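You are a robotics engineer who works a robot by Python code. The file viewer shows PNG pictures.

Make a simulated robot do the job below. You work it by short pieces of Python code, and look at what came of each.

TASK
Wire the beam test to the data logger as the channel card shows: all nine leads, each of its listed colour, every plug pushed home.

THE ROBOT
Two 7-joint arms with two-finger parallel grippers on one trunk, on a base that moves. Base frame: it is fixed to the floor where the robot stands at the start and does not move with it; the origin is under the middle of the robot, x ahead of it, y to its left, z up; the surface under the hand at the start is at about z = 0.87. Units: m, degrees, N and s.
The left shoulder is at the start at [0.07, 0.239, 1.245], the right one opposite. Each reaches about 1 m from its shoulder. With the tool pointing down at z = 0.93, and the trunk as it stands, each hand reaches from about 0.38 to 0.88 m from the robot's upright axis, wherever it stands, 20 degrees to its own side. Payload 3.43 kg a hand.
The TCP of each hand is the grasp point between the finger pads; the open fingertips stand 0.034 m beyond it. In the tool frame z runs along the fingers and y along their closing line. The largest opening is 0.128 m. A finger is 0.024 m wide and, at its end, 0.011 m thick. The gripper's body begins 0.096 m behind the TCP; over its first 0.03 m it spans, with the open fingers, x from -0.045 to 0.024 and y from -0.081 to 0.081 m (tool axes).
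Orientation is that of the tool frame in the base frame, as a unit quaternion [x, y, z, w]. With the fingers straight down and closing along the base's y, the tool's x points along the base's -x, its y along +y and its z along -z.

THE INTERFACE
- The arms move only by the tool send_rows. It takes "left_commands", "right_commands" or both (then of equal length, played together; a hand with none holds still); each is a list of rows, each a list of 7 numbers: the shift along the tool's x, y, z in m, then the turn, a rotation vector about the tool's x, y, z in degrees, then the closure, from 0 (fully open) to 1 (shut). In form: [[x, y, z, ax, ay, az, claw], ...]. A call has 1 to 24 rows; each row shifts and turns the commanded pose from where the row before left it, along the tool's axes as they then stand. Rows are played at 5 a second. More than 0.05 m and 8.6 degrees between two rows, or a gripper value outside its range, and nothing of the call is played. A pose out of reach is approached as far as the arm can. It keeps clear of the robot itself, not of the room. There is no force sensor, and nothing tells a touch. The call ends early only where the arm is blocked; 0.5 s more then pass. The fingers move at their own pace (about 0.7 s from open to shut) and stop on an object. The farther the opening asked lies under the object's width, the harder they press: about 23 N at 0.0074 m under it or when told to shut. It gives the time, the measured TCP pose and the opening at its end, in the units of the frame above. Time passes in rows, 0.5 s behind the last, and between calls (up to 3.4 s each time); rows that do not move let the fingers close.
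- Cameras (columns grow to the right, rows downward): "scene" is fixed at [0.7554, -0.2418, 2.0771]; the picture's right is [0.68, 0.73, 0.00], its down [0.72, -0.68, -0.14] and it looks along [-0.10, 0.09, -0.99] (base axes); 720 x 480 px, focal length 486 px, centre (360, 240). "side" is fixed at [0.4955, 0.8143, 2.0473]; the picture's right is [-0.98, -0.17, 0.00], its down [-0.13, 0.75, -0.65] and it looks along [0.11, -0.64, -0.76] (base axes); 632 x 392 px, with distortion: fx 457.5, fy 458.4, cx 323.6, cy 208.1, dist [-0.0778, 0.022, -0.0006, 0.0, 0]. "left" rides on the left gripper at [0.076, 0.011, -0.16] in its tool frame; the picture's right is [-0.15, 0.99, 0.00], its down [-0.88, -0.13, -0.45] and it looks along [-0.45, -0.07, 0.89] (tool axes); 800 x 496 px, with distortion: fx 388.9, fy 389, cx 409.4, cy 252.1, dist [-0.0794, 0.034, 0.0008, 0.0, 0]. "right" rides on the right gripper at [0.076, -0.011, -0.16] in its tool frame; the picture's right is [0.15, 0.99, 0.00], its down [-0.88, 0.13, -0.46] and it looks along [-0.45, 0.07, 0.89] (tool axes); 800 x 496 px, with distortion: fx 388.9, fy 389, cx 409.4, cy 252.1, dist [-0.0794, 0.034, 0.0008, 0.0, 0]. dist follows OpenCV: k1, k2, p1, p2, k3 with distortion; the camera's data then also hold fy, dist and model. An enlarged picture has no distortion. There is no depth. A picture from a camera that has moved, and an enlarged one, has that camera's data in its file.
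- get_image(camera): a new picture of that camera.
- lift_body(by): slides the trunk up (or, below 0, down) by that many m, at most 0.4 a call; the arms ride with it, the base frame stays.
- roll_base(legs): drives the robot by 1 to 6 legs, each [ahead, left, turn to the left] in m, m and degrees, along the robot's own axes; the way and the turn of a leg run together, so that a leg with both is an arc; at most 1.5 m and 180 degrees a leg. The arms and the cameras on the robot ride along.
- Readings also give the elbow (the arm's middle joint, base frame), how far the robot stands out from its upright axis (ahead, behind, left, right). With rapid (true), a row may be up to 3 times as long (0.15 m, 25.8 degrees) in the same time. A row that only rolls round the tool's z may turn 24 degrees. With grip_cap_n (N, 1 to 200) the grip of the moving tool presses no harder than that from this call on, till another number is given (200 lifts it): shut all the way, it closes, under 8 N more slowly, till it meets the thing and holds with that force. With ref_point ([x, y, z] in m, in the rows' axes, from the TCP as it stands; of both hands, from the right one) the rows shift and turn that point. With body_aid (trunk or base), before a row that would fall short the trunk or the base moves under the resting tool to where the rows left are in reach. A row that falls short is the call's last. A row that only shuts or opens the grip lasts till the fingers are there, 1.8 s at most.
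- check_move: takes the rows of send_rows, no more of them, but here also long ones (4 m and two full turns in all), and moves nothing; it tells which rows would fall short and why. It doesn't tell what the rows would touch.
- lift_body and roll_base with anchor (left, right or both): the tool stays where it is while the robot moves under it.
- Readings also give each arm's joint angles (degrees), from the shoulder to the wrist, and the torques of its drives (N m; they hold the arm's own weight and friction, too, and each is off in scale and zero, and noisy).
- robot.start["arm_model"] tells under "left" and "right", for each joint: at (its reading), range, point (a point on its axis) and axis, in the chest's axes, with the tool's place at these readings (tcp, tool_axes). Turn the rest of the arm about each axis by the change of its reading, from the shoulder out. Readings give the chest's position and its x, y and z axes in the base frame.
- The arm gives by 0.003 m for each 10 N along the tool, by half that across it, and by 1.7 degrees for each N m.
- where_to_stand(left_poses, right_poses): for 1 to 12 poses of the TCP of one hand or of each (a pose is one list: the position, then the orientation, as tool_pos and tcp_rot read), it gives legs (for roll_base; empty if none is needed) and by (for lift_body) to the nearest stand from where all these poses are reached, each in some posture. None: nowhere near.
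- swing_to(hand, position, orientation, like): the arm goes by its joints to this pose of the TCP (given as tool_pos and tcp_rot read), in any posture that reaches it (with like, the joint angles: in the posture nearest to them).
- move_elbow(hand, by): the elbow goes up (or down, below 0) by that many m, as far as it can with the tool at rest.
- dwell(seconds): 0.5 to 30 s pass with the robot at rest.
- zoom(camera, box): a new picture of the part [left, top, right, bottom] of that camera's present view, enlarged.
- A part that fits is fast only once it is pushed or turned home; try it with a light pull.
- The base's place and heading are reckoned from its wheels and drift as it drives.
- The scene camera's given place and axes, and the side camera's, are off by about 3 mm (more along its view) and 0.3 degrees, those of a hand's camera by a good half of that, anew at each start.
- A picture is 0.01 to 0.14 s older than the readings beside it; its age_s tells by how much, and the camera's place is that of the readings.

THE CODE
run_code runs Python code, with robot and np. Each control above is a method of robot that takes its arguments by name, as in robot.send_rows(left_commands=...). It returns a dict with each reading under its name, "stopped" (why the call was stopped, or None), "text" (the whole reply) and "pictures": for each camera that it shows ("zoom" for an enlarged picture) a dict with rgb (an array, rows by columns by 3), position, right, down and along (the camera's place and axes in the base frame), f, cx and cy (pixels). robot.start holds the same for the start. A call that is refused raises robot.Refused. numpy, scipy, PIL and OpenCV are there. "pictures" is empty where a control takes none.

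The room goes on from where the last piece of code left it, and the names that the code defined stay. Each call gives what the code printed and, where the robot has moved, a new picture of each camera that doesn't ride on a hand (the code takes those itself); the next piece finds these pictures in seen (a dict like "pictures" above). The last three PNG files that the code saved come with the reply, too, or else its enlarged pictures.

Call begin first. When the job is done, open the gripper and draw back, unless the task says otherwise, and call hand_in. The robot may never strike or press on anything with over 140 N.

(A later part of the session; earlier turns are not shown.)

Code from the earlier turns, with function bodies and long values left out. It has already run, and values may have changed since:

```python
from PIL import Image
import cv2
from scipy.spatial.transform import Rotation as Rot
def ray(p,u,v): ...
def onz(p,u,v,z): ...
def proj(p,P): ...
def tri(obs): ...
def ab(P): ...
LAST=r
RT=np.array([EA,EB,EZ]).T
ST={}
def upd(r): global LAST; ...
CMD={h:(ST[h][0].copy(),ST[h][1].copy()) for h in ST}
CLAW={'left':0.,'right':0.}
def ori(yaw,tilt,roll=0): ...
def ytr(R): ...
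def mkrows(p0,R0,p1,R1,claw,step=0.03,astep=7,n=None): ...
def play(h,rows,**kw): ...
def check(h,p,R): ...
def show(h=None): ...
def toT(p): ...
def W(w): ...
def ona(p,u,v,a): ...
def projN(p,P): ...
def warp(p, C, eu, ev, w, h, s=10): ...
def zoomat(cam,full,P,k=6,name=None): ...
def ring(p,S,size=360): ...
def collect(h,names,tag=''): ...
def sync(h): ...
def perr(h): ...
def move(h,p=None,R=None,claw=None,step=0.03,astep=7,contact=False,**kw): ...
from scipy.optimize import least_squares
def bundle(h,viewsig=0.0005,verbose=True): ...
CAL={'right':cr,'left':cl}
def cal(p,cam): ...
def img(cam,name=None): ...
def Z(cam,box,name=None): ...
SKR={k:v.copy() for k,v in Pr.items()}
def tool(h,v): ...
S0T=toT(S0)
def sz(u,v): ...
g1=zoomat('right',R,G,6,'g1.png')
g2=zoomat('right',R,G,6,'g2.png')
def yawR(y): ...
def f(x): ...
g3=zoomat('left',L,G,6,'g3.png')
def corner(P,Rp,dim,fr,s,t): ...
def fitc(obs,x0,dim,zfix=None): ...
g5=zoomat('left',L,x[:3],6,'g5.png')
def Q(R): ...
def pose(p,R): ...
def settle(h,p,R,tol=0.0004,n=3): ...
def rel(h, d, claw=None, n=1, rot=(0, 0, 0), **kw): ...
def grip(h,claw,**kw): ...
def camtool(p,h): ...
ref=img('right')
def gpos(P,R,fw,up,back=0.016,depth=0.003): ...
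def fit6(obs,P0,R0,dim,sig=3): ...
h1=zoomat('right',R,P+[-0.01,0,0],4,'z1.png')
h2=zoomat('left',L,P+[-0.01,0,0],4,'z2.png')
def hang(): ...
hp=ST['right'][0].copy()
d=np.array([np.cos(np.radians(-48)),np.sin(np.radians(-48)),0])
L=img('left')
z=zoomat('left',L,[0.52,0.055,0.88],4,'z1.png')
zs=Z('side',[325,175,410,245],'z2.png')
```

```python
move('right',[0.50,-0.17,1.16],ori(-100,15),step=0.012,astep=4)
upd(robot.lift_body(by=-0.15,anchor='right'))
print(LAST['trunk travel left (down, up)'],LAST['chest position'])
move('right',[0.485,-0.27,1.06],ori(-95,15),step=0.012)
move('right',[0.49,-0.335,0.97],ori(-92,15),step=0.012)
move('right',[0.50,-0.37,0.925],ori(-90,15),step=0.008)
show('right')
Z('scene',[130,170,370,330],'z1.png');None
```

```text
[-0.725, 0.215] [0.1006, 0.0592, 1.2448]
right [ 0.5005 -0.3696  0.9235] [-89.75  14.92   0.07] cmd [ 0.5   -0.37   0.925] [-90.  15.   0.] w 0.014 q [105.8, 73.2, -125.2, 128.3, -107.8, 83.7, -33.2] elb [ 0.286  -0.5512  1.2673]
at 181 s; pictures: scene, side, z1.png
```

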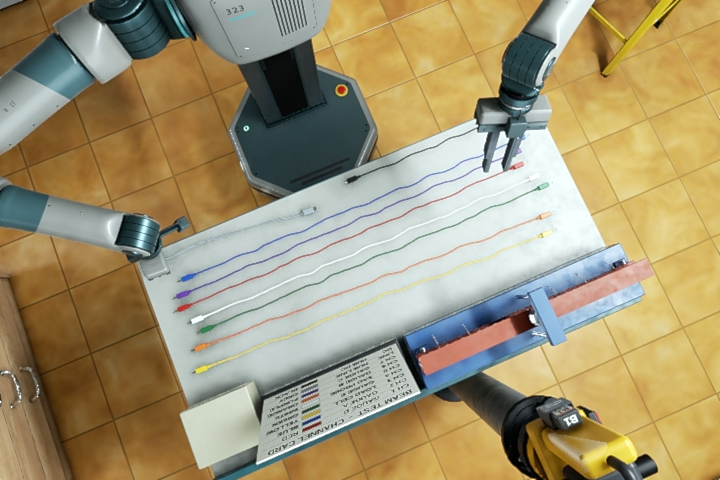

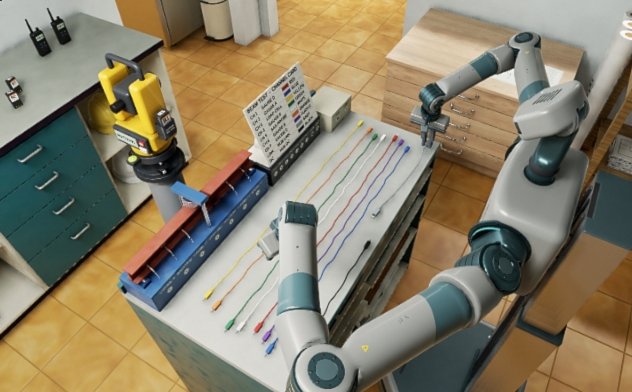

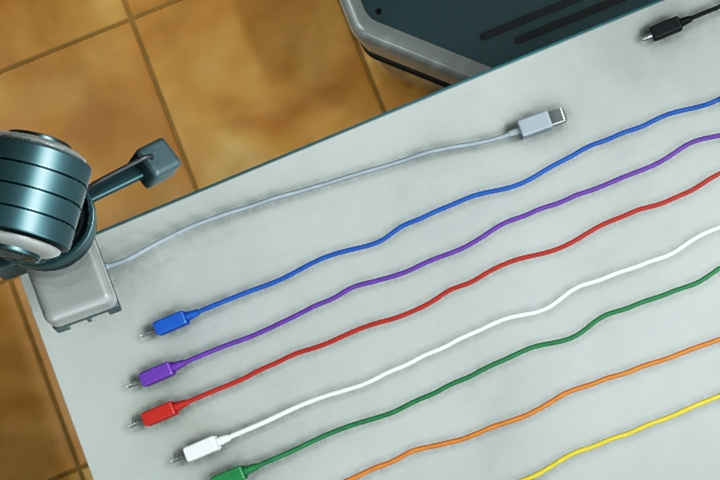

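```python
move('right',[0.507,-0.366,0.9075],ori(-90,15),step=0.004)
show('right')
grip('right',W(0.028))
move('right',[0.507,-0.366,0.96],ori(-90,15),step=0.01)
R=img('right');z=zoomat('right',R,[0.507,-0.385,0.876],5,'z1.png')
Y=onz(S0T,201,369,0.876);print(Y)
move('right',[0.77,-0.36,0.96],ori(-45,10),claw=W(0.05))
move('right',[0.73,-0.38,0.95],ori(-10,10))
R=img('right');y1=zoomat('right',R,Y,6,'y1.png')
move('right',[Y[0],Y[1]+0.015,0.94],ori(-88,15))
R=img('right');y2=zoomat('right',R,Y,6,'y2.png')
```

```text
right [ 0.5061 -0.3665  0.9074] [-89.75  14.92   0.07] cmd [ 0.507  -0.366   0.9075] [-90.  15.   0.] w 0.014 q [103.6, 71.5, -125.4, 126.9, -109.1, 81.9, -32.1] elb [ 0.3033 -0.5464  1.2628]
[ 0.78   -0.3767  0.876 ]
at 191 s; pictures: scene, side, z1.png, y1.png, y2.png
```

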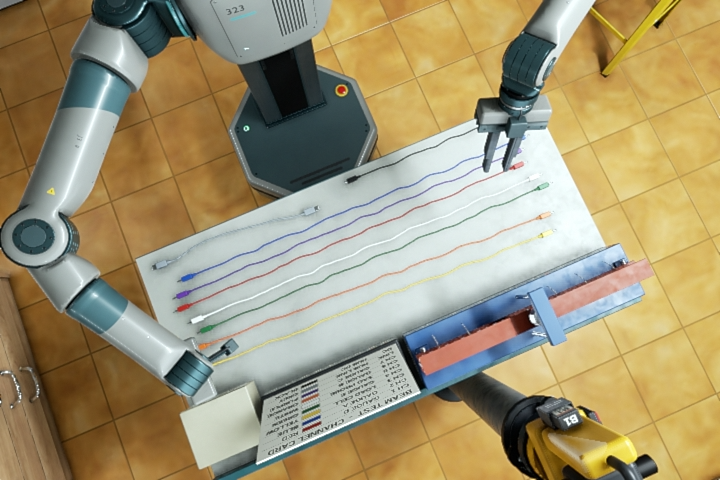

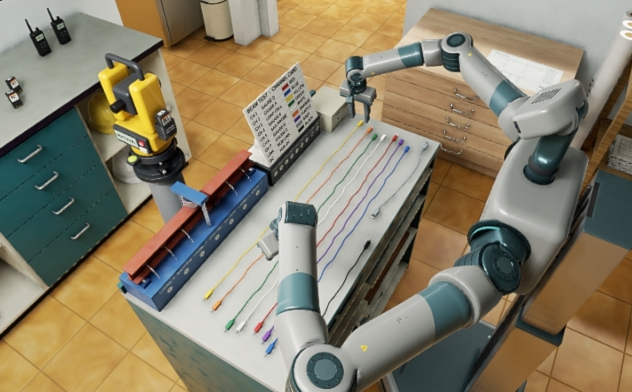

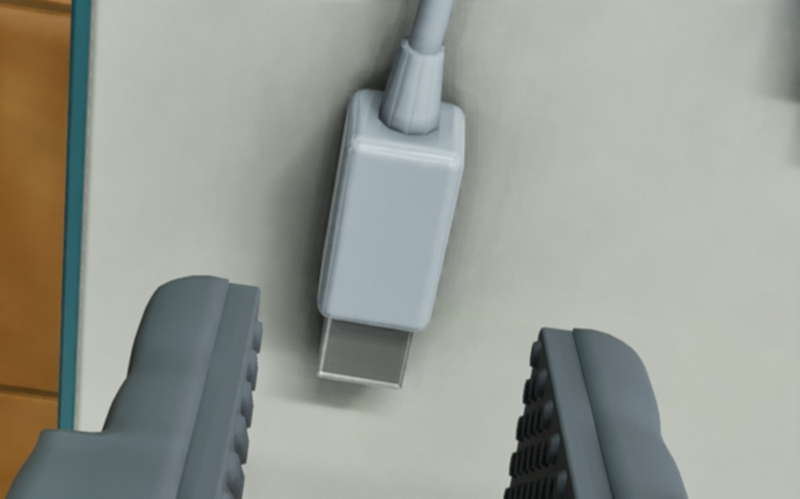

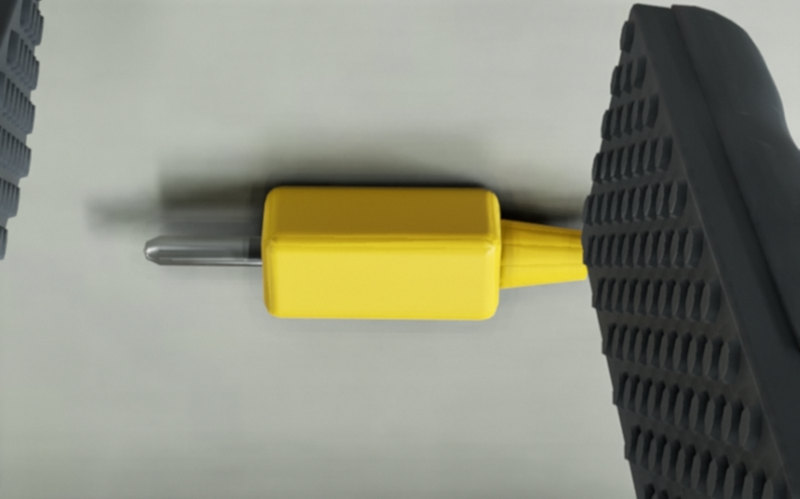

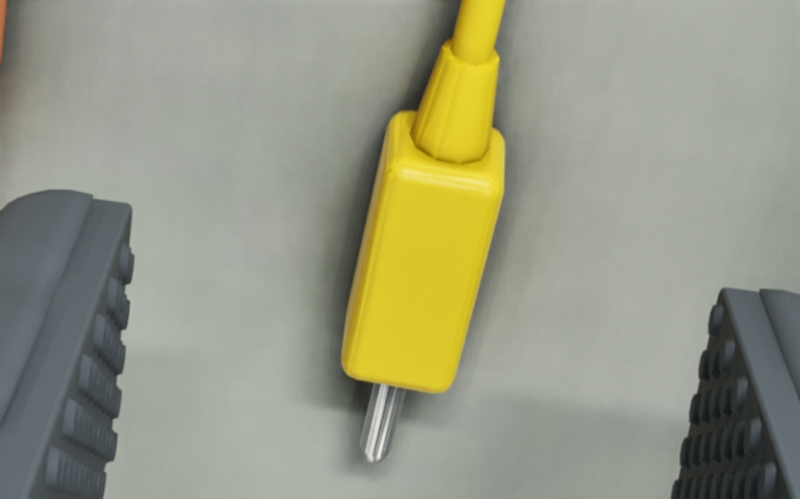

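```python
from scipy.spatial import ConvexHull
from scipy.ndimage import map_coordinates
def fib(n):
    i=np.arange(n)+.5;ph=np.arccos(1-2*i/n);th=np.pi*(1+5**.5)*i
    return np.stack([np.cos(th)*np.sin(ph),np.sin(th)*np.sin(ph),np.cos(ph)],1)
FIB=fib(150)
def boxpts(dim,r=0.0013):
    c=np.array([[-r-(dim[0]-2*r)*a,s*(dim[1]/2-r),t*(dim[2]/2-r)] for a in(0,1) for s in(-1,1) for t in(-1,1)])
    return (c[:,None]+FIB*r).reshape(-1,3)
def outline(p,P,Rp,dim,ds=4):
    m=boxpts(dim);uv=projN(p,P+m@Rp.T);hv=ConvexHull(uv).vertices
    u=uv[hv];m=m[hv];u=np.vstack([u,u[:1]]);m=np.vstack([m,m[:1]])
    s=np.r_[0,np.cumsum(np.linalg.norm(np.diff(u,axis=0),axis=1))];t=np.arange(0,s[-1],ds)
    U=np.stack([np.interp(t,s,u[:,k]) for k in range(2)],1);M=np.stack([np.interp(t,s,m[:,k]) for k in range(3)],1)
    T=np.roll(U,-1,0)-np.roll(U,1,0);N=np.stack([T[:,1],-T[:,0]],1);N/=np.linalg.norm(N,axis=1)[:,None]
    if np.mean(np.sum(N*(U-U.mean(0)),1))<0:N=-N
    return U,M,N
def edges(p,U,N,rng):
    if 'lab' not in p:
        lab=cv2.cvtColor(p['rgb'],cv2.COLOR_RGB2LAB).astype(np.float32);lab[...,0]*=0.6
        p['lab']=cv2.GaussianBlur(lab,(0,0),1.0)
    o=np.arange(-rng,rng+.01,0.5);X=U[:,None]+N[:,None]*o[None,:,None]
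    v=np.stack([map_coordinates(p['lab'][...,k],[X[...,1]-.5,X[...,0]-.5],order=1,mode='nearest') for k in range(3)],-1)
    g=np.linalg.norm(v[:,2:]-v[:,:-2],axis=2);o=o[1:-1]
    i=(g*np.exp(-0.5*(o/rng)**2*2)).argmax(1)
    return o[i],g[np.arange(len(U)),i]
def fitplug(ps,P,Rp,dim,free='xyw',rngs=(30,20,12,8,5,4),fitdim=False):
    P=np.array(P,float);dim=np.array(dim[:3],float)
    for rng in rngs:
        D=[]
        for p in ps:
            U,M,N=outline(p,P,Rp,dim);o,g=edges(p,U,N,rng);w=np.clip(g/8,0,1)
            D.append((p,M,N,U+N*o[:,None],w))
        def unp(x):
            dp=np.array([x[0]*('x' in free),x[1]*('y' in free),x[2]*('z' in free)])
            dr=np.array([x[3]*('r' in free),x[4]*('p' in free),x[5]*('w' in free)])*0.05/0.001
            return P+Rp@dp,Rp@Rot.from_rotvec(dr).as_matrix(),(1+x[6:9]/dim if fitdim else np.ones(3))
        def f(x):
            P2,R2,sc=unp(x)
            return np.concatenate([np.sum((projN(p,P2+(M*sc)@R2.T)-E)*N,1)*w for p,M,N,E,w in D]+[x*100])
        s=least_squares(f,np.zeros(9),x_scale=0.001,loss='cauchy',f_scale=max(1,rng/5))
        P,Rp,sc=unp(s.x);dim=dim*sc
    q=np.mean(np.concatenate([(np.abs(r)<1.5) for r in [s.fun[:-9]]])&(np.concatenate([d[4] for d in D])>0.3))
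    return P,Rp,dim,q
def draw(p,P,Rp,dim,pin=0.014,extra=()):
    im=p['rgb'].copy();U,M,N=outline(p,P,Rp,dim,ds=7)
    for u in U: cv2.circle(im,(int(u[0]),int(u[1])),1,(255,0,255),-1)
    for X in [P+Rp[:,0]*pin]+list(extra):
        u=projN(p,X);cv2.drawMarker(im,(int(u[0]),int(u[1])),(0,255,0),cv2.MARKER_CROSS,9,1)
    return im
def yawof(Rp): return np.degrees(np.arctan2(Rp[1,0],Rp[0,0]))
print(tri([(y1,145,251),(y2,372,463)]),tri([(y1,260,238),(y2,341,380)]),tri([(y1,502,240),(y2,390,167)]))
P0=tri([(y1,260,238),(y2,341,380)])[0]+[0.0055,0,-0.0055]
P,Rp,dm,q=fitplug([y1,y2],P0,yawR(-92),(0.026,0.011,0.011),'xyzw',fitdim=True);print(P,yawof(Rp),dm,q)
Image.fromarray(np.hstack([draw(y1,P,Rp,dm)[:,100:600],draw(y2,P,Rp,dm)[:,250:600]])).save('z.png')
print(Rp.T@(onz(y1,145,251,P[2])-P),Rp.T@(onz(y1,200,237,P[2])-P),Rp.T@(onz(y1,200,266,P[2])-P))
```

```text
(array([ 0.7817, -0.4063,  0.8736]), [0.0002, 0.0002]) (array([ 0.7765, -0.3923,  0.8783]), [0.0, 0.0]) (array([ 0.7772, -0.3653,  0.8788]), [0.0003, 0.0003])
[ 0.7822 -0.3923  0.8732] -91.53297506638681 [0.0271 0.0121 0.011 ] 0.8940217391304348
[0.0139 0.     0.    ] [ 0.0074 -0.002   0.    ] [0.0076 0.0021 0.    ]
at 191 s; pictures: z.png
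```

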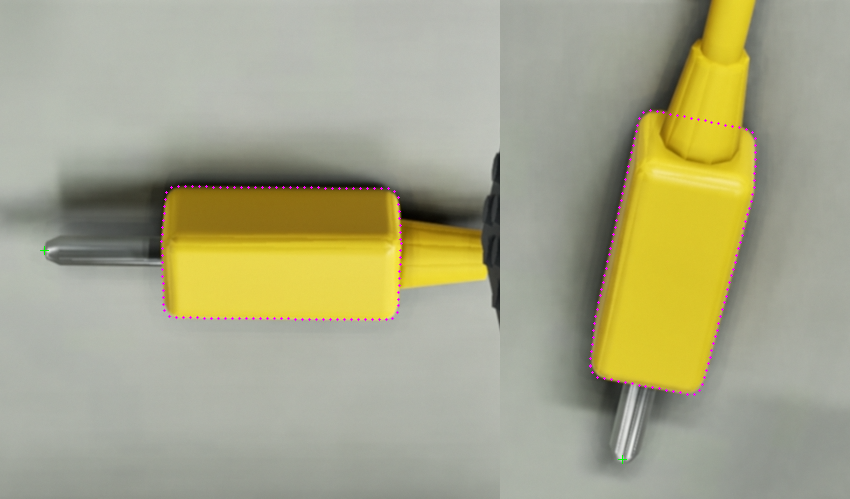

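```python
DJ=np.array([0.027,0.012,0.011]);PIN=0.014
MS={'left':[],'right':[]}
for p,h in [(g1,'right'),(g2,'right'),(y1,'right'),(y2,'right'),(h1,'right'),(ref,'right'),(g3,'left'),(g5,'left'),(h2,'left'),(L,'left')]: MS[h].append(camtool(p,h))
NOM={'left':np.array([0.076,0.011,-0.16]),'right':np.array([0.076,-0.011,-0.16])}
def mount(h):
    A=Rot.from_matrix(np.array([m[1] for m in MS[h]])).mean().as_matrix()
    t=np.mean([m[0] for m in MS[h]],0);n=len(MS[h])
    t0=NOM[h]+A@CAL[h][:3]
    return (t*n+t0*6)/(n+6),A
MT={h:mount(h) for h in MS}
print({h:MT[h][0] for h in MT})
def intool(p,h):
    q=dict(p);q['position']=MT[h][0].copy();q['right'],q['down'],q['along']=MT[h][1].T;return q
def inframe(p,h,P,R):
    q=dict(p);q['position']=P+R@MT[h][0];q['right'],q['down'],q['along']=(R@MT[h][1]).T;return q
VAR={'left':0.0008**2,'right':0.0008**2}
def fuse(h,P,R,sig,ra=0.5):
    k=VAR[h]/(VAR[h]+sig**2);VAR[h]*=1-k
    p0,R0=CMD[h]
    CMD[h]=(p0+k*(P-p0),R0@Rot.from_rotvec(Rot.from_matrix(R0.T@R).as_rotvec()*ra).as_matrix())
def look(h,name=None):
    p=img(h,name);A=np.array([p['right'],p['down'],p['along']]).T
    R=Rot.from_matrix(A@MT[h][1].T).as_matrix()
    p['raw']=(p['position']-R@MT[h][0],R)
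    if np.linalg.norm(p['position']-LOOKED.get(h,0))>0.0002:
        fuse(h,p['raw'][0],R,0.0008,0.7);LOOKED[h]=p['position'].copy()
    q=inframe(p,h,*CMD[h]);return q
LOOKED={}
def zm(h,full,P,k=6,name=None):
    z=zoomat(h,full,P,k,name)
    for key in ('position','right','down','along'): z[key]=full[key]
    return z
def move(h,p=None,R=None,claw=None,step=0.03,astep=7,contact=False,n=None,**kw):
    p0,R0=CMD[h]
    p=p0 if p is None else np.array(p,float);R=R0 if R is None else R
    if claw is not None: CLAW[h]=claw
    rows=mkrows(p0,R0,p,R,CLAW[h],step,astep,n)
    dist=np.linalg.norm(p-p0);ang=np.linalg.norm(Rot.from_matrix(R0.T@R).as_rotvec())
    if dist>0.03 or ang>0.1:
        t=robot.check_move(**{h+'_commands':rows if len(rows)<=24 else mkrows(p0,R0,p,R,CLAW[h],n=24)})['text']
        if 'every row is in reach' not in t: raise RuntimeError(t)
    r=play(h,rows,**kw)
    CMD[h]=(p.copy(),R.copy())
    e=perr(h)
    if e[0]>(0.012 if contact else 0.006) or e[1]>(5 if contact else 2):
        show(h);sync(h);raise RuntimeError('off by %s\n'%(e,)+r['text'])
    if not contact:
        VAR[h]+=(0.006*dist)**2+(0.001*ang)**2+0.00015**2
        fuse(h,*ST[h],0.0008,0.3 if dist>0.01 else 0.0)
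    return r
sync('left');sync('right')
ZT={'left':0.8715,'right':0.8685}
def gpose(P,Rp,dim,tilt=12,back=0.0155,clear=0.0012):
    R=ori(yawof(Rp),tilt)
    tipc=P-Rp[:,0]*back;tipc[2]=P[2]-dim[2]/2+clear+0.012*np.sin(np.radians(tilt))
    return tipc-R[:,2]*0.034,R
h='right'
R=look(h);z=zm(h,R,P-Rp[:,0]*0.01,6)
Pa,Ra,_,q=fitplug([z],P,Rp,DJ,'xyzw');print('free z',Pa,yawof(Ra),q)
P[2]=ZT[h]+DJ[2]/2
P,Rp,_,q=fitplug([z],P,Rp,DJ,'xyw');print('fixed z',P,yawof(Rp),q)
pg,Rg=gpose(P,Rp,DJ)
move(h,pg+[0,0,0.012],Rg,claw=W(0.026),step=0.012)
R=look(h);z=zm(h,R,P-Rp[:,0]*0.01,6)
Pa,Ra,_,q=fitplug([z],P,Rp,DJ,'xyzw');print('free z',Pa,yawof(Ra),q)
P,Rp,_,q=fitplug([z],P,Rp,DJ,'xyw');print('fixed z',P,yawof(Rp),q)
pg,Rg=gpose(P,Rp,DJ)
move(h,pg+[0,0,0.001],Rg,step=0.004);show(h)
R=look(h);z=zm(h,R,P-Rp[:,0]*0.01,5)
Pa,Ra,_,q=fitplug([z],P,Rp,DJ,'xyzw');print('free z',Pa,yawof(Ra),q)
Image.fromarray(draw(z,Pa,Ra,DJ,extra=[CMD[h][0]+CMD[h][1]@np.array([0.012,s*0.013,0.034]) for s in(-1,1)])).save('z.png')
```

```text
{'left': array([ 0.0743,  0.0088, -0.1614]), 'right': array([ 0.0772, -0.0104, -0.1591])}
free z [ 0.7818 -0.3913  0.8742] -91.51386768889722 0.8526315789473684
fixed z [ 0.7818 -0.3915  0.874 ] -91.55195343849672 0.868421052631579
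free z [ 0.7815 -0.3908  0.8748] -91.53770059451828 0.8333333333333334
fixed z [ 0.7815 -0.3914  0.874 ] -91.63101183782649 0.8373205741626795
right [ 0.7822 -0.3684  0.9062] [-91.75  12.11   0.28] cmd [ 0.7821 -0.3687  0.9064] [-91.67  12.03   0.08] w 0.026 q [93.6, 42.5, -115.7, 68.6, -90.0, 74.7, -61.0] elb [ 0.4743 -0.4189  1.2514]
free z [ 0.7815 -0.3912  0.8749] -91.45421626737738 0.8555555555555555
at 193 s; pictures: scene, side, z.png
```

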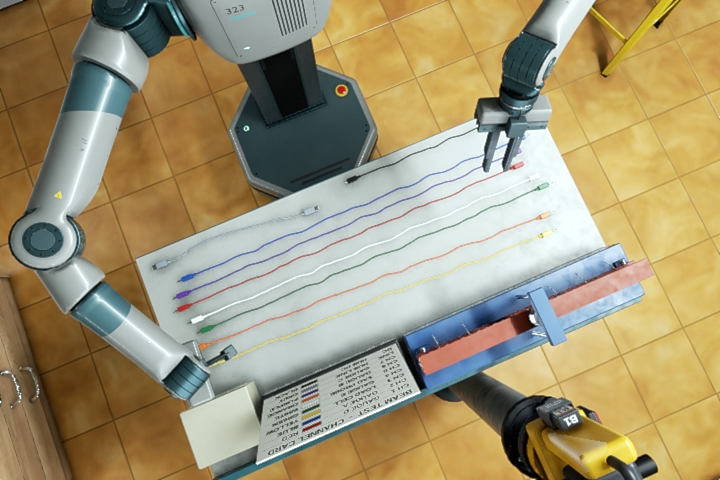

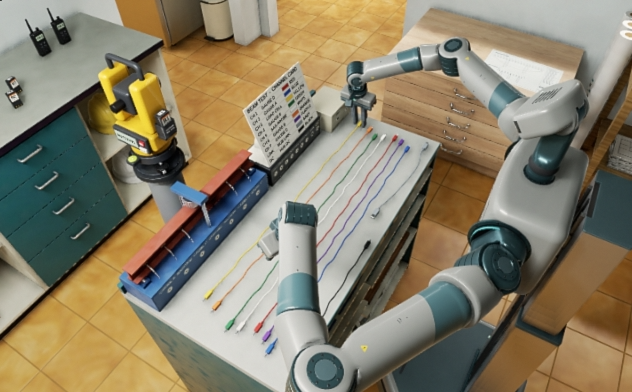

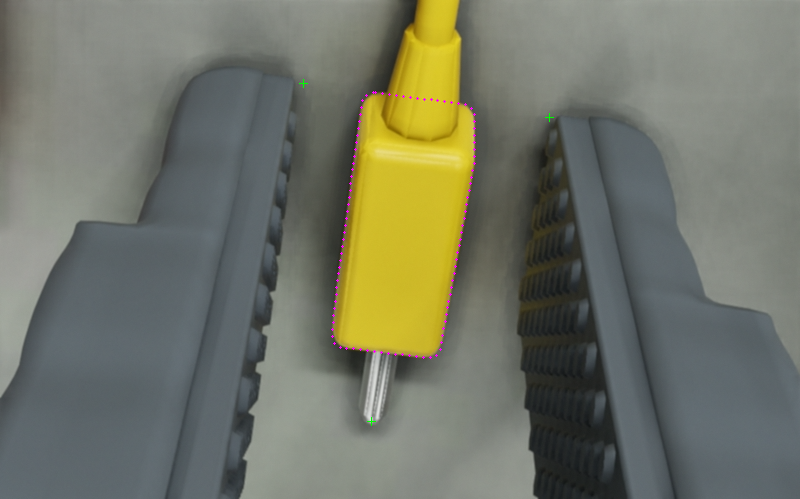

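```python
HOLD={}
def sethold(h,P,Rp):
    p,R=CMD[h];HOLD[h]=(R.T@(P-p),R.T@Rp)
def held(h):
    p,R=CMD[h];return p+R@HOLD[h][0],R@HOLD[h][1]
def hfmt(h):
    t,R=HOLD[h];return 'hold %s mm, pitch %.2f, yaw %.2f'%(np.round(t*1000,2),np.degrees(np.arctan2(R[2,0],-R[0,0])),np.degrees(np.arcsin(R[1,0])))
move(h,pg+[0,0,0.0003],Rg)
R=look(h);z=zm(h,R,P-Rp[:,0]*0.01,6)
Pa,Ra,_,q=fitplug([z],Pa,Ra,DJ,'xyzw');sethold(h,Pa,Ra);print(hfmt(h),q)
grip(h,W(0.016));grip(h,1.0);show(h)
R=look(h);z=zm(h,R,P-Rp[:,0]*0.01,6)
Pb,Rb,_,q=fitplug([z],Pa,Ra,DJ,'xyw',rngs=(12,8,5,4));sethold(h,Pb,Rb);print(hfmt(h),q)
i1=draw(z,Pb,Rb,DJ)
move(h,CMD[h][0]+[0,0,0.04],step=0.01)
R=look(h);z=zm(h,R,held(h)[0]-Rp[:,0]*0.01,6)
Pb,Rb,_,q=fitplug([z],*held(h),DJ,'xyw',rngs=(8,5,4));sethold(h,Pb,Rb);print(hfmt(h),q)
Image.fromarray(np.hstack([i1[:,200:600],draw(z,Pb,Rb,DJ)[:,200:600]])).save('z.png')
```

```text
hold [-15.48   0.43  34.41] mm, pitch 11.97, yaw 0.28 0.8240740740740741
right [ 0.7825 -0.3693  0.9062] [-91.9   11.84  -0.5 ] cmd [ 0.7821 -0.3688  0.9058] [-91.72  11.97  -0.26] w 0.0108 q [93.4, 42.3, -115.5, 68.0, -89.5, 75.1, -61.8] elb [ 0.4763 -0.4125  1.2503]
hold [-15.58   0.    34.38] mm, pitch 11.90, yaw 0.72 0.4700460829493088
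hold [-15.51   0.39  34.36] mm, pitch 11.89, yaw 1.74 0.4930875576036866
at 196 s; pictures: scene, side, z.png
```

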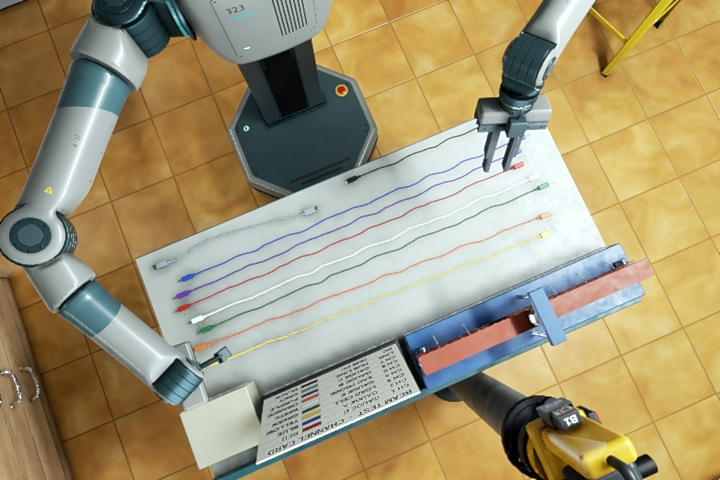

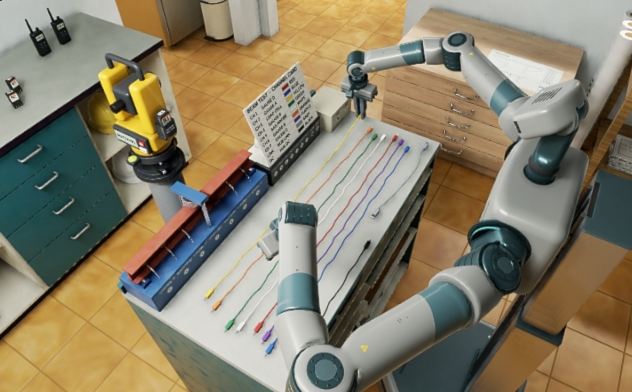

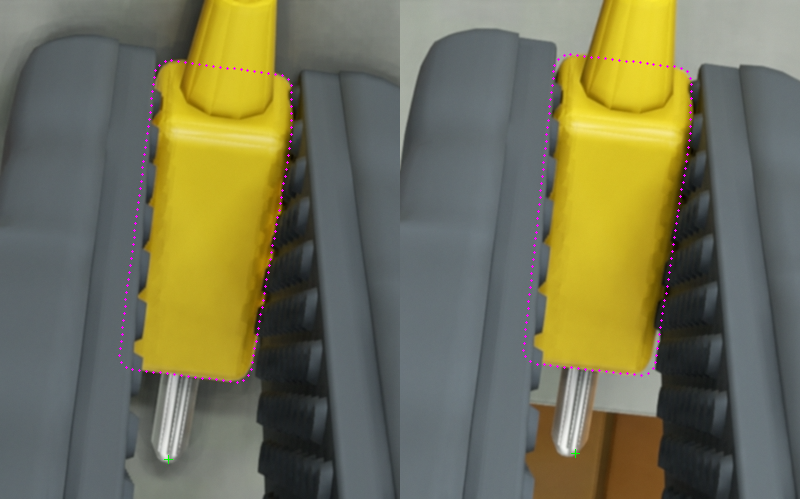

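```python
t,Rh=HOLD[h];t[1]=0.0
pit=np.arctan2(Rh[2,0],-Rh[0,0]);HOLD[h]=(t,ori(0,np.degrees(pit)).T)
def tipgoal(h,T,pin=PIN,yaw=0,pitch=0):
    # tool pose which puts the held plug's tip at T, plug along +a
    Rp=yawR(yaw)@Rot.from_euler('y',pitch,degrees=True).as_matrix()
    R=Rp@HOLD[h][1].T
    return np.array(T)-Rp[:,0]*pin-R@HOLD[h][0],R
def tip(h,pin=PIN):
    P,Rp=held(h);return P+Rp[:,0]*pin
def sideview(h,S,az=25,el=25,dist=0.36,off=15):
    sg=1 if h=='left' else -1
    a,e=np.radians(az),np.radians(el)
    d=np.array([-np.sin(a)*np.cos(e),sg*np.cos(a)*np.cos(e),np.sin(e)])
    R=ori(-sg*(90-az),90-el-off)
    return np.array(S)+d*dist-R@MT[h][0],R
move(h,[0.79,-0.31,0.965],ori(-45,12),step=0.012,astep=5)
move(h,[0.81,-0.22,0.965],ori(0,12),step=0.012,astep=5)
S=SKR['CH3']
move(h,*tipgoal(h,[0.865,S[1],S[2]+0.012]),step=0.015)
move(h,*tipgoal(h,S+[-0.012,0,0]),step=0.008)
sync('left');print(sideview('left',S)[0])
move('left',*sideview('left',S),claw=W(0.04))
show()
R=look('right');zr=zm('right',R,S,6,'z1.png')
L=look('left');zl=zm('left',L,S,6,'z2.png')
print(projN(zr,tip(h)),projN(zr,S),projN(zl,tip(h)),projN(zl,S))
```

```text
[0.8165 0.1247 1.02  ]
Traceback (most recent call last):
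  File "code38", line 23, in <module>
    move('left',*sideview('left',S),claw=W(0.04))
    ~~~~^^^^^^^^^^^^^^^^^^^^^^^^^^^^^^^^^^^^^^^^^
  File "code36", line 42, in move
    if 'every row is in reach' not in t: raise RuntimeError(t)
                                         ^^^^^^^^^^^^^^^^^^^^^
RuntimeError: left hand would fall short: row 11, 12, 13 (row 11: joint 7 at its end (1 is at the shoulder); short by 0.02 m and 4.0 degrees; another posture of the arm reaches the last pose; with body_aid the robot looks for a place from which the rows are in reach)
at 206 s; pictures: scene, side
```

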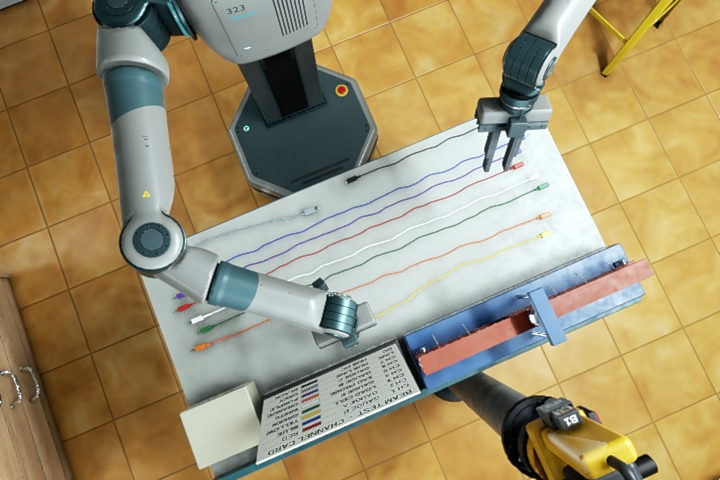

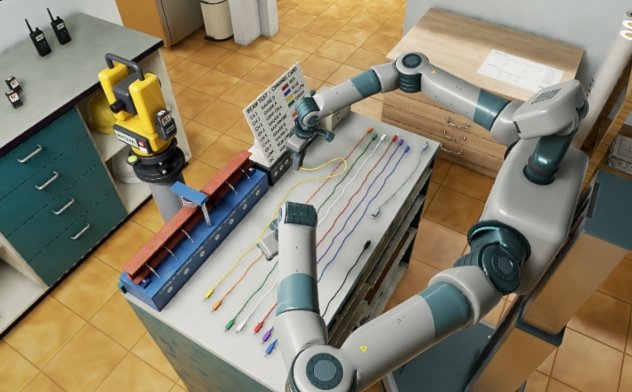

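```python
def sideview(h,S,az=25,el=25,dist=0.38,off=15,roll=35):
    sg=1 if h=='left' else -1
    a,e=np.radians(az),np.radians(el)
    d=np.array([-np.sin(a)*np.cos(e),sg*np.cos(a)*np.cos(e),np.sin(e)])
    R=Rot.from_rotvec(d*sg*np.radians(roll)).as_matrix()@ori(-sg*(90-az),90-el-off)
    return np.array(S)+d*dist-R@MT[h][0],R
def extent(p,R,w=0.04):
    pts=[[x,y,-z] for x in(-0.045,0.024) for y in(-0.081,0.081) for z in (0.096,0.13)]+[[x,y,0.034] for x in(-.012,.012) for y in(-w/2-0.011,w/2+0.011)]+[[0.1,y,-0.17] for y in (-0.03,0.03)]
    X=p+np.array(pts)@R.T;return X.min(0),X.max(0)
pv,Rv=sideview('left',S);print(pv,ytr(Rv),extent(pv,Rv))
move('left',pv,Rv,claw=W(0.04))
show()
R=look('right');zr=zm('right',R,S,6,'z1.png')
L=look('left');zl=zm('left',L,S,6,'z2.png')
print(projN(zr,tip(h)),projN(zr,S),projN(zl,tip(h)),projN(zl,S))
```

```text
[0.8258 0.1492 1.0281] [-48.52  49.84 -31.32] (array([0.6988, 0.1019, 0.9843]), array([0.8921, 0.3261, 1.1756]))
Traceback (most recent call last):
  File "code39", line 12, in <module>
    move('left',pv,Rv,claw=W(0.04))
    ~~~~^^^^^^^^^^^^^^^^^^^^^^^^^^^
  File "code36", line 42, in move
    if 'every row is in reach' not in t: raise RuntimeError(t)
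                                         ^^^^^^^^^^^^^^^^^^^^^
RuntimeError: left hand would fall short: row 11, 12 (row 11: joint 7 at its end (1 is at the shoulder); short by 0.015 m and 2.0 degrees; another posture of the arm reaches the last pose; with body_aid the robot looks for a place from which the rows are in reach)
at 206 s; pictures: scene, side
```

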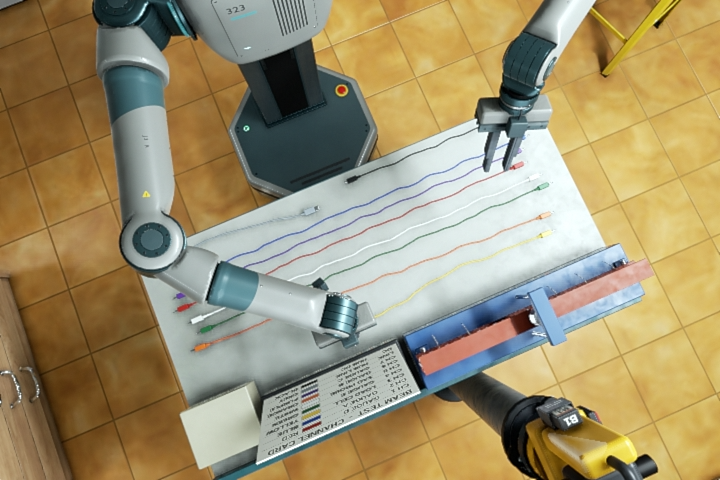

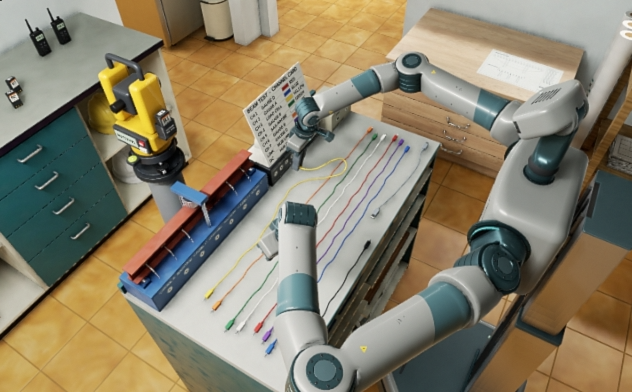

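```python
def sideview(h,S,yaw,tilt,az=30,el=25,dist=0.40,roll=0):
    sg=1 if h=='left' else -1
    a,e=np.radians(az),np.radians(el)
    d=np.array([-np.sin(a)*np.cos(e),sg*np.cos(a)*np.cos(e),np.sin(e)])
    R=ori(-sg*yaw,tilt,sg*roll)
    return np.array(S)+d*dist-R@MT[h][0],R
for yw,tl,ro in [(35,38,0),(30,40,0),(40,45,0),(25,40,0),(35,45,-15),(30,45,-25),(50,55,0),(60,60,0)]:
    pv,Rv=sideview('left',S,yw,tl,roll=ro)
    print(yw,tl,ro,pv,projN(inframe(look('left') if 0 else L if L.get('dist') is not None else None,'left',pv,Rv),S).round(),extent(pv,Rv,0.02),check('left',pv,Rv)[:70])
```

```text
35 38 0 [0.833  0.2042 1.0023] [279. 256.] (array([0.6655, 0.1514, 0.9681]), array([0.8699, 0.334 , 1.1325])) every row is in reach
30 40 0 [0.8434 0.214  1.0079] [243. 241.] (array([0.6674, 0.1575, 0.9741]), array([0.8808, 0.3351, 1.1364])) every row is in reach
40 45 0 [0.8307 0.1881 1.0222] [305. 211.] (array([0.6652, 0.1492, 0.9896]), array([0.8691, 0.3338, 1.1459])) every row is in reach
25 40 0 [0.8506 0.2261 1.0079] [207. 237.] (array([0.6694, 0.1642, 0.9741]), array([0.8876, 0.3426, 1.1364])) every row is in reach
35 45 -15 [0.8312 0.1864 1.0265] [319. 172.] (array([0.6655, 0.1478, 0.9897]), array([0.8672, 0.3301, 1.167 ])) every row is in reach
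30 45 -25 [0.836  0.1892 1.0316] [325. 139.] (array([0.6675, 0.1508, 0.9933]), array([0.8704, 0.3347, 1.178 ])) every row is in reach
50 55 0 [0.8143 0.1624 1.052 ] [357. 140.] (array([0.6649, 0.1223, 1.0227]), array([0.8527, 0.3323, 1.1635])) every row is in reach
60 60 0 [0.7895 0.1444 1.0674] [415.  95.] (array([0.6571, 0.1032, 1.04  ]), array([0.8293, 0.3302, 1.1714])) every row is in reach
at 206 s; pictures: scene, side
```

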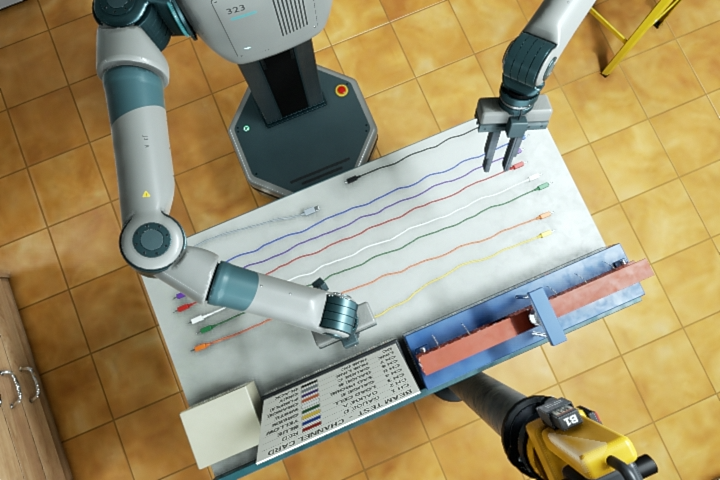

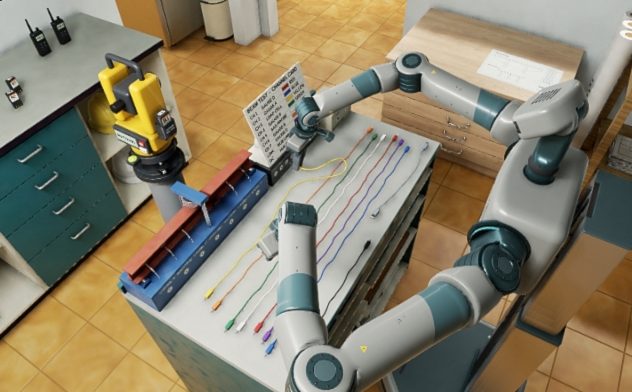

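```python
pv,Rv=sideview('left',S,40,47,dist=0.38)
move('left',pv,Rv,claw=W(0.015))
show()
R=look('right');zr=zm('right',R,S,6,'z1.png')
L=look('left');zl=zm('left',L,S,6,'z2.png')
print(projN(zr,tip(h)),projN(zr,S),projN(zl,tip(h)),projN(zl,S))
```

```text
left [0.8395 0.1706 1.0207] [-40.41  47.03   0.18] cmd [0.8397 0.1706 1.0206] [-40.12  47.01   0.05] w 0.0149 q [93.0, 34.7, -104.4, 95.0, -114.5, 34.5, -145.0] elb [0.5082 0.5494 1.2591]
right [ 0.8401 -0.0117  0.945 ] [ 0.29 12.1   0.14] cmd [ 0.8408 -0.0113  0.9453] [ 0.08 11.93  0.  ] w 0.0108 q [93.5, 17.6, -108.3, 71.0, -91.4, 67.3, -125.2] elb [ 0.5566 -0.2504  1.2643]
[424.0211 149.3383] [401.5939 249.6011] [329.8292 232.2593] [405.5898 252.4335]
at 210 s; pictures: scene, side, z1.png, z2.png
```

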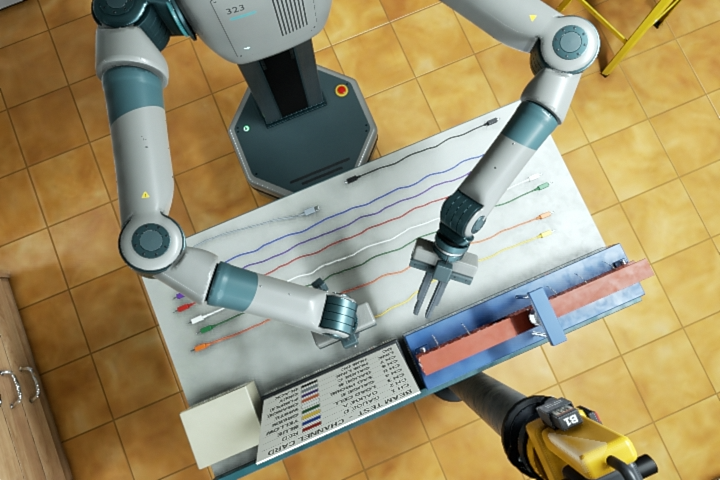

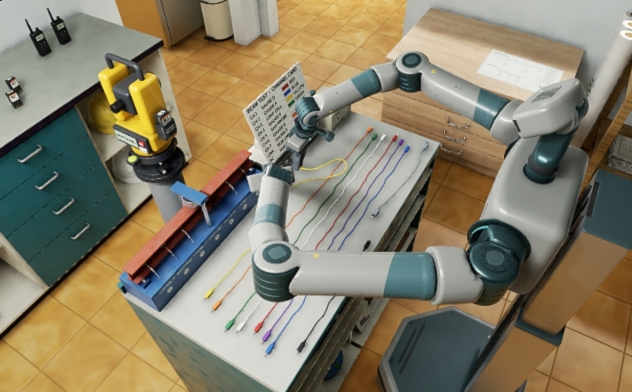

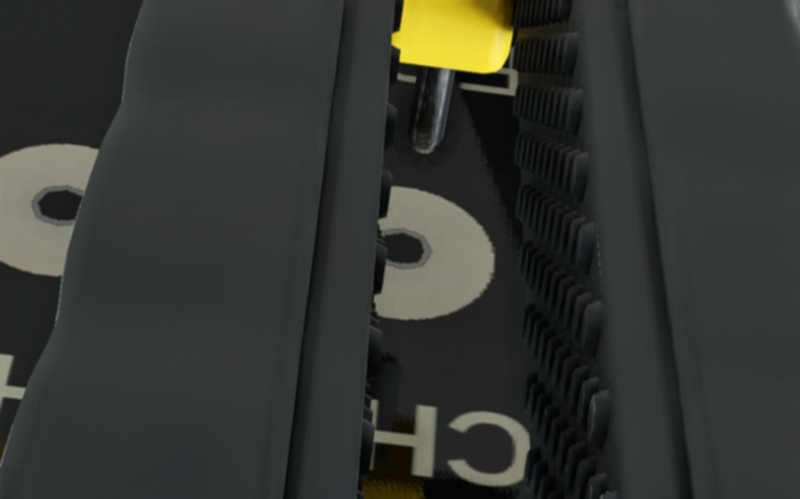

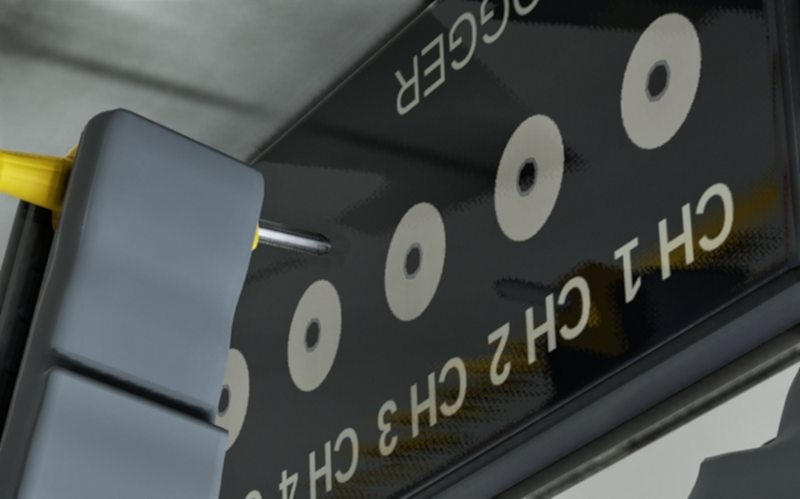

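```python
def offs(S,views):
    def f(d): return np.concatenate([projN(p,S+d)-projN(p,S)-(np.array(t)-np.array(o)) for p,t,o in views])
    s=least_squares(f,np.zeros(3),x_scale=.001);print('tip-hole mm',np.round(s.x*1000,2),'res',np.round(s.fun,1));return s.x
d=offs(S,[(zr,(424,149),(404,248)),(zl,(331,247),(413,260))]);print('model',(tip(h)-S)*1000)
move(h,CMD[h][0]+np.array([-0.003,0,0])-d,step=0.003)
R=look('right');zr=zm('right',R,S,6)
L=look('left');zl=zm('left',L,S,6)
def duo(zr,zl,S,name='z.png',w=110,k=2):
    out=[];org=[]
    for p in (zr,zl):
        c=np.round(projN(p,S)).astype(int);im=cv2.copyMakeBorder(p['rgb'],w,w,w,w,cv2.BORDER_CONSTANT)[c[1]:c[1]+2*w,c[0]:c[0]+2*w]
        out.append(cv2.resize(im,None,fx=k,fy=k,interpolation=cv2.INTER_CUBIC))
    Image.fromarray(np.hstack(out)).save(name)
duo(zr,zl,S);print('model',(tip(h)-S)*1000)
```

```text
tip-hole mm [-14.33   0.22   1.22] res [-0.  0. -0. -0.]
model [-13.3932   0.5131  -0.1122]
model [-2.5857  0.3246 -0.8601]
at 212 s; pictures: scene, side, z.png
```

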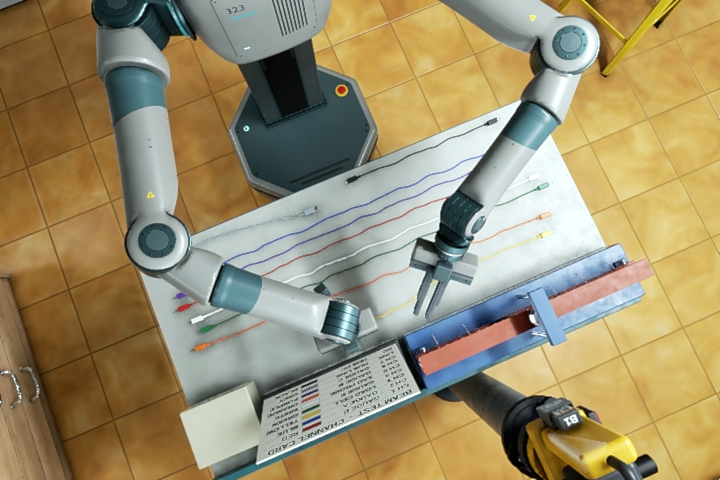

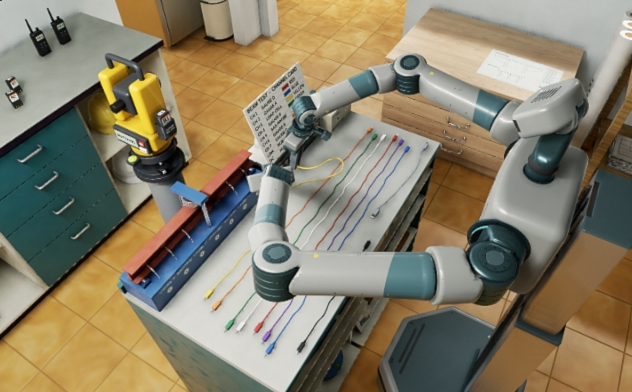

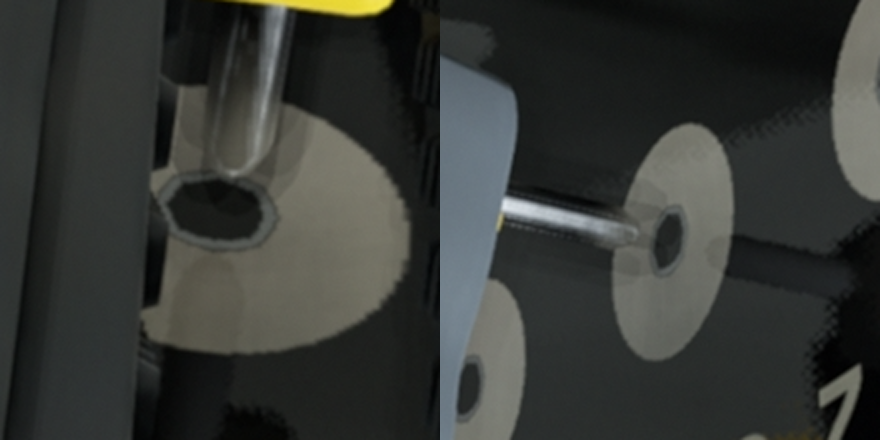

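```python
def offs2(t1,o1,t2,o2,k=2): return offs(S,[(zr,np.array(t1)/k,np.array(o1)/k),(zl,np.array(t2)/k,np.array(o2)/k)])
d=offs2((231,172),(215,210),(637,232),(668,241))
def tq(h): return np.array(LAST[h+'_joint torques'])
p0=CMD[h][0]-d   # tip at the hole's mouth
ims=[]
for dep in (-0.0015,0.005,0.011):
    move(h,p0+[dep,0,0],step=0.002,contact=True)
    print(dep,np.round((ST[h][0]-CMD[h][0])*1000,1),ytr(ST[h][1]),tq(h))
    zr=zm('right',R,S,6);zl=zm('left',L,S,6);duo(zr,zl,S,'t.png',w=140,k=1);ims.append(np.array(Image.open('t.png')))
Image.fromarray(np.vstack(ims)).save('z.png')
```

```text
tip-hole mm [-2.81  0.42  0.21] res [ 0.  -0.8  0.9  1. ]
-0.0015 [-1.1  0.7  0.6] [ 0.31 12.09  0.14] [31.39 -0.61  7.81 -1.91 -0.16 -0.05 -0.16]
0.005 [-1.6 -0.  -0. ] [ 0.17 11.99  0.13] [32.12 -0.18  7.76 -2.94 -0.68 -0.66 -0.2 ]
0.011 [-1.3  0.8  1. ] [ 0.03 11.8  -0.12] [34.58  0.37  7.19 -3.63 -1.51 -1.28 -0.11]
at 214 s; pictures: scene, side, t.png, z.png
```

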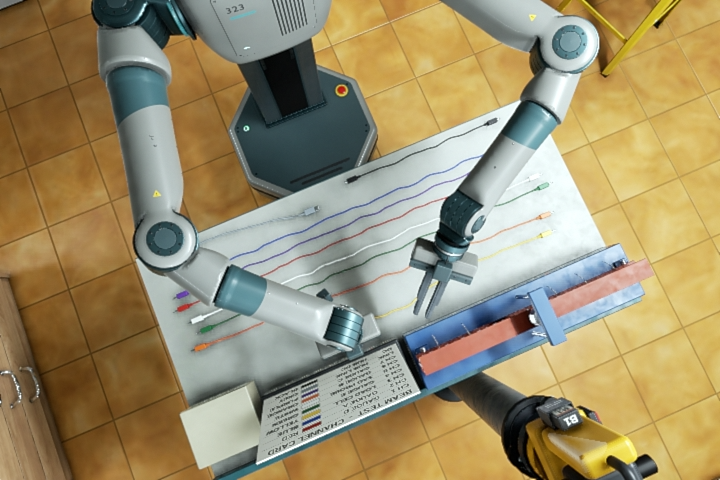

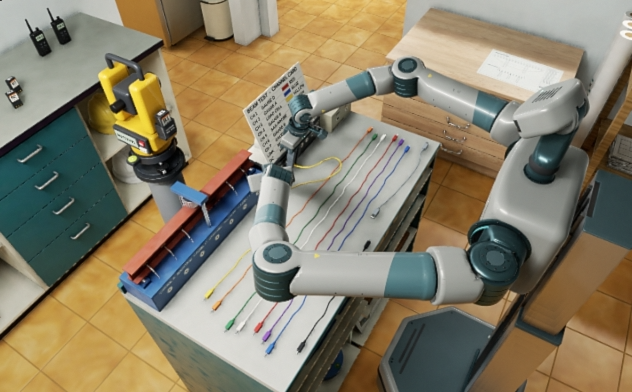

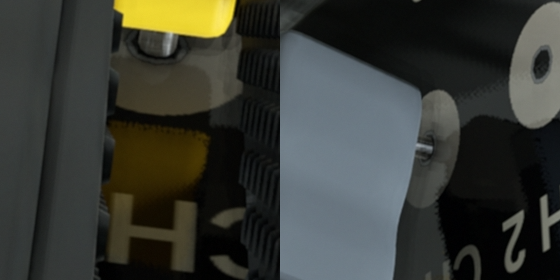

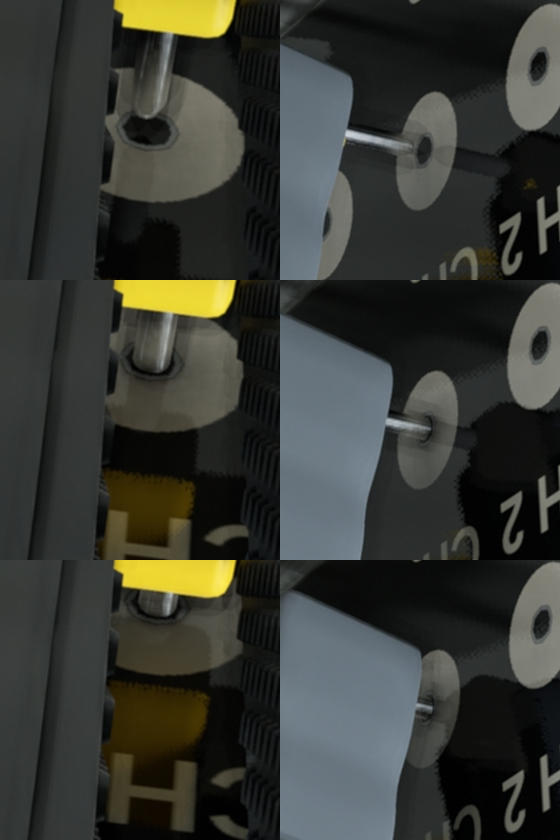

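```python
AM=robot.start['arm_model']
def kin(h,q=None):
    m=AM[h];q=np.array(LAST[h+'_joint angles'] if q is None else q)
    Rm=np.eye(3);t=np.zeros(3);ax=[];pt=[]
    for i in range(7):
        a=np.array(m['axis'][i]);a=a/np.linalg.norm(a);c=np.array(m['point'][i])
        ax.append(Rm@a);pt.append(Rm@c+t)
        Ri=Rot.from_rotvec(a*np.radians(q[i]-m['at'][i])).as_matrix()
        t=t+Rm@(c-Ri@c);Rm=Rm@Ri
    C=RT.T@np.array(LAST['chest axes']).T;o=RT.T@np.array(LAST['chest position'])
    return np.array(ax)@C.T,np.array(pt)@C.T+o,C@(Rm@np.array(m['tcp'])+t)+o
def force(h,t0):
    ax,pt,tcp=kin(h);X=tcp+ST[h][1][:,2]*0.034
    J=np.cross(ax,X-pt);w=1/np.array([2,2,1.2,1.0,0.2,0.2,0.2])
    return np.round(np.linalg.lstsq(J*w[:,None],(tq(h)-t0)*w,rcond=None)[0],1)
t0=np.array([31.39,-0.61,7.81,-1.91,-0.16,-0.05,-0.16])
print(kin(h)[2],ST[h][0],force(h,t0))
ims=[]
for dep in (0.014,0.016,0.018):
    move(h,p0+[dep,0,0],step=0.001,contact=True)
    F=force(h,t0)
    print(dep,np.round((ST[h][0]-CMD[h][0])*1000,1),ytr(ST[h][1]),F)
    zr=zm('right',R,S+[-0.005,0,0],6);zl=zm('left',L,S,6);duo(zr,zl,S+[-0.005,0,0],'t.png',w=140,k=1);ims.append(np.array(Image.open('t.png')))
    if np.linalg.norm(F)>25: break
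Image.fromarray(np.vstack(ims)).save('t.png')
```

```text
[ 0.858  -0.0125  0.9471] [ 0.8635 -0.0115  0.9449] [ 7.3 -0.1 -0.7]
0.014 [-4.2  1.   1.1] [-0.21 11.59 -0.25] [ 9.9  0.2 -1.2]
0.016 [-1.9  1.3 -0. ] [-0.21 11.59 -0.25] [10.   0.8 -1.6]
0.018 [-2.8  1.7  0.7] [-0.21 11.59 -0.25] [11.2  1.3 -1.1]
at 217 s; pictures: scene, side, t.png
```

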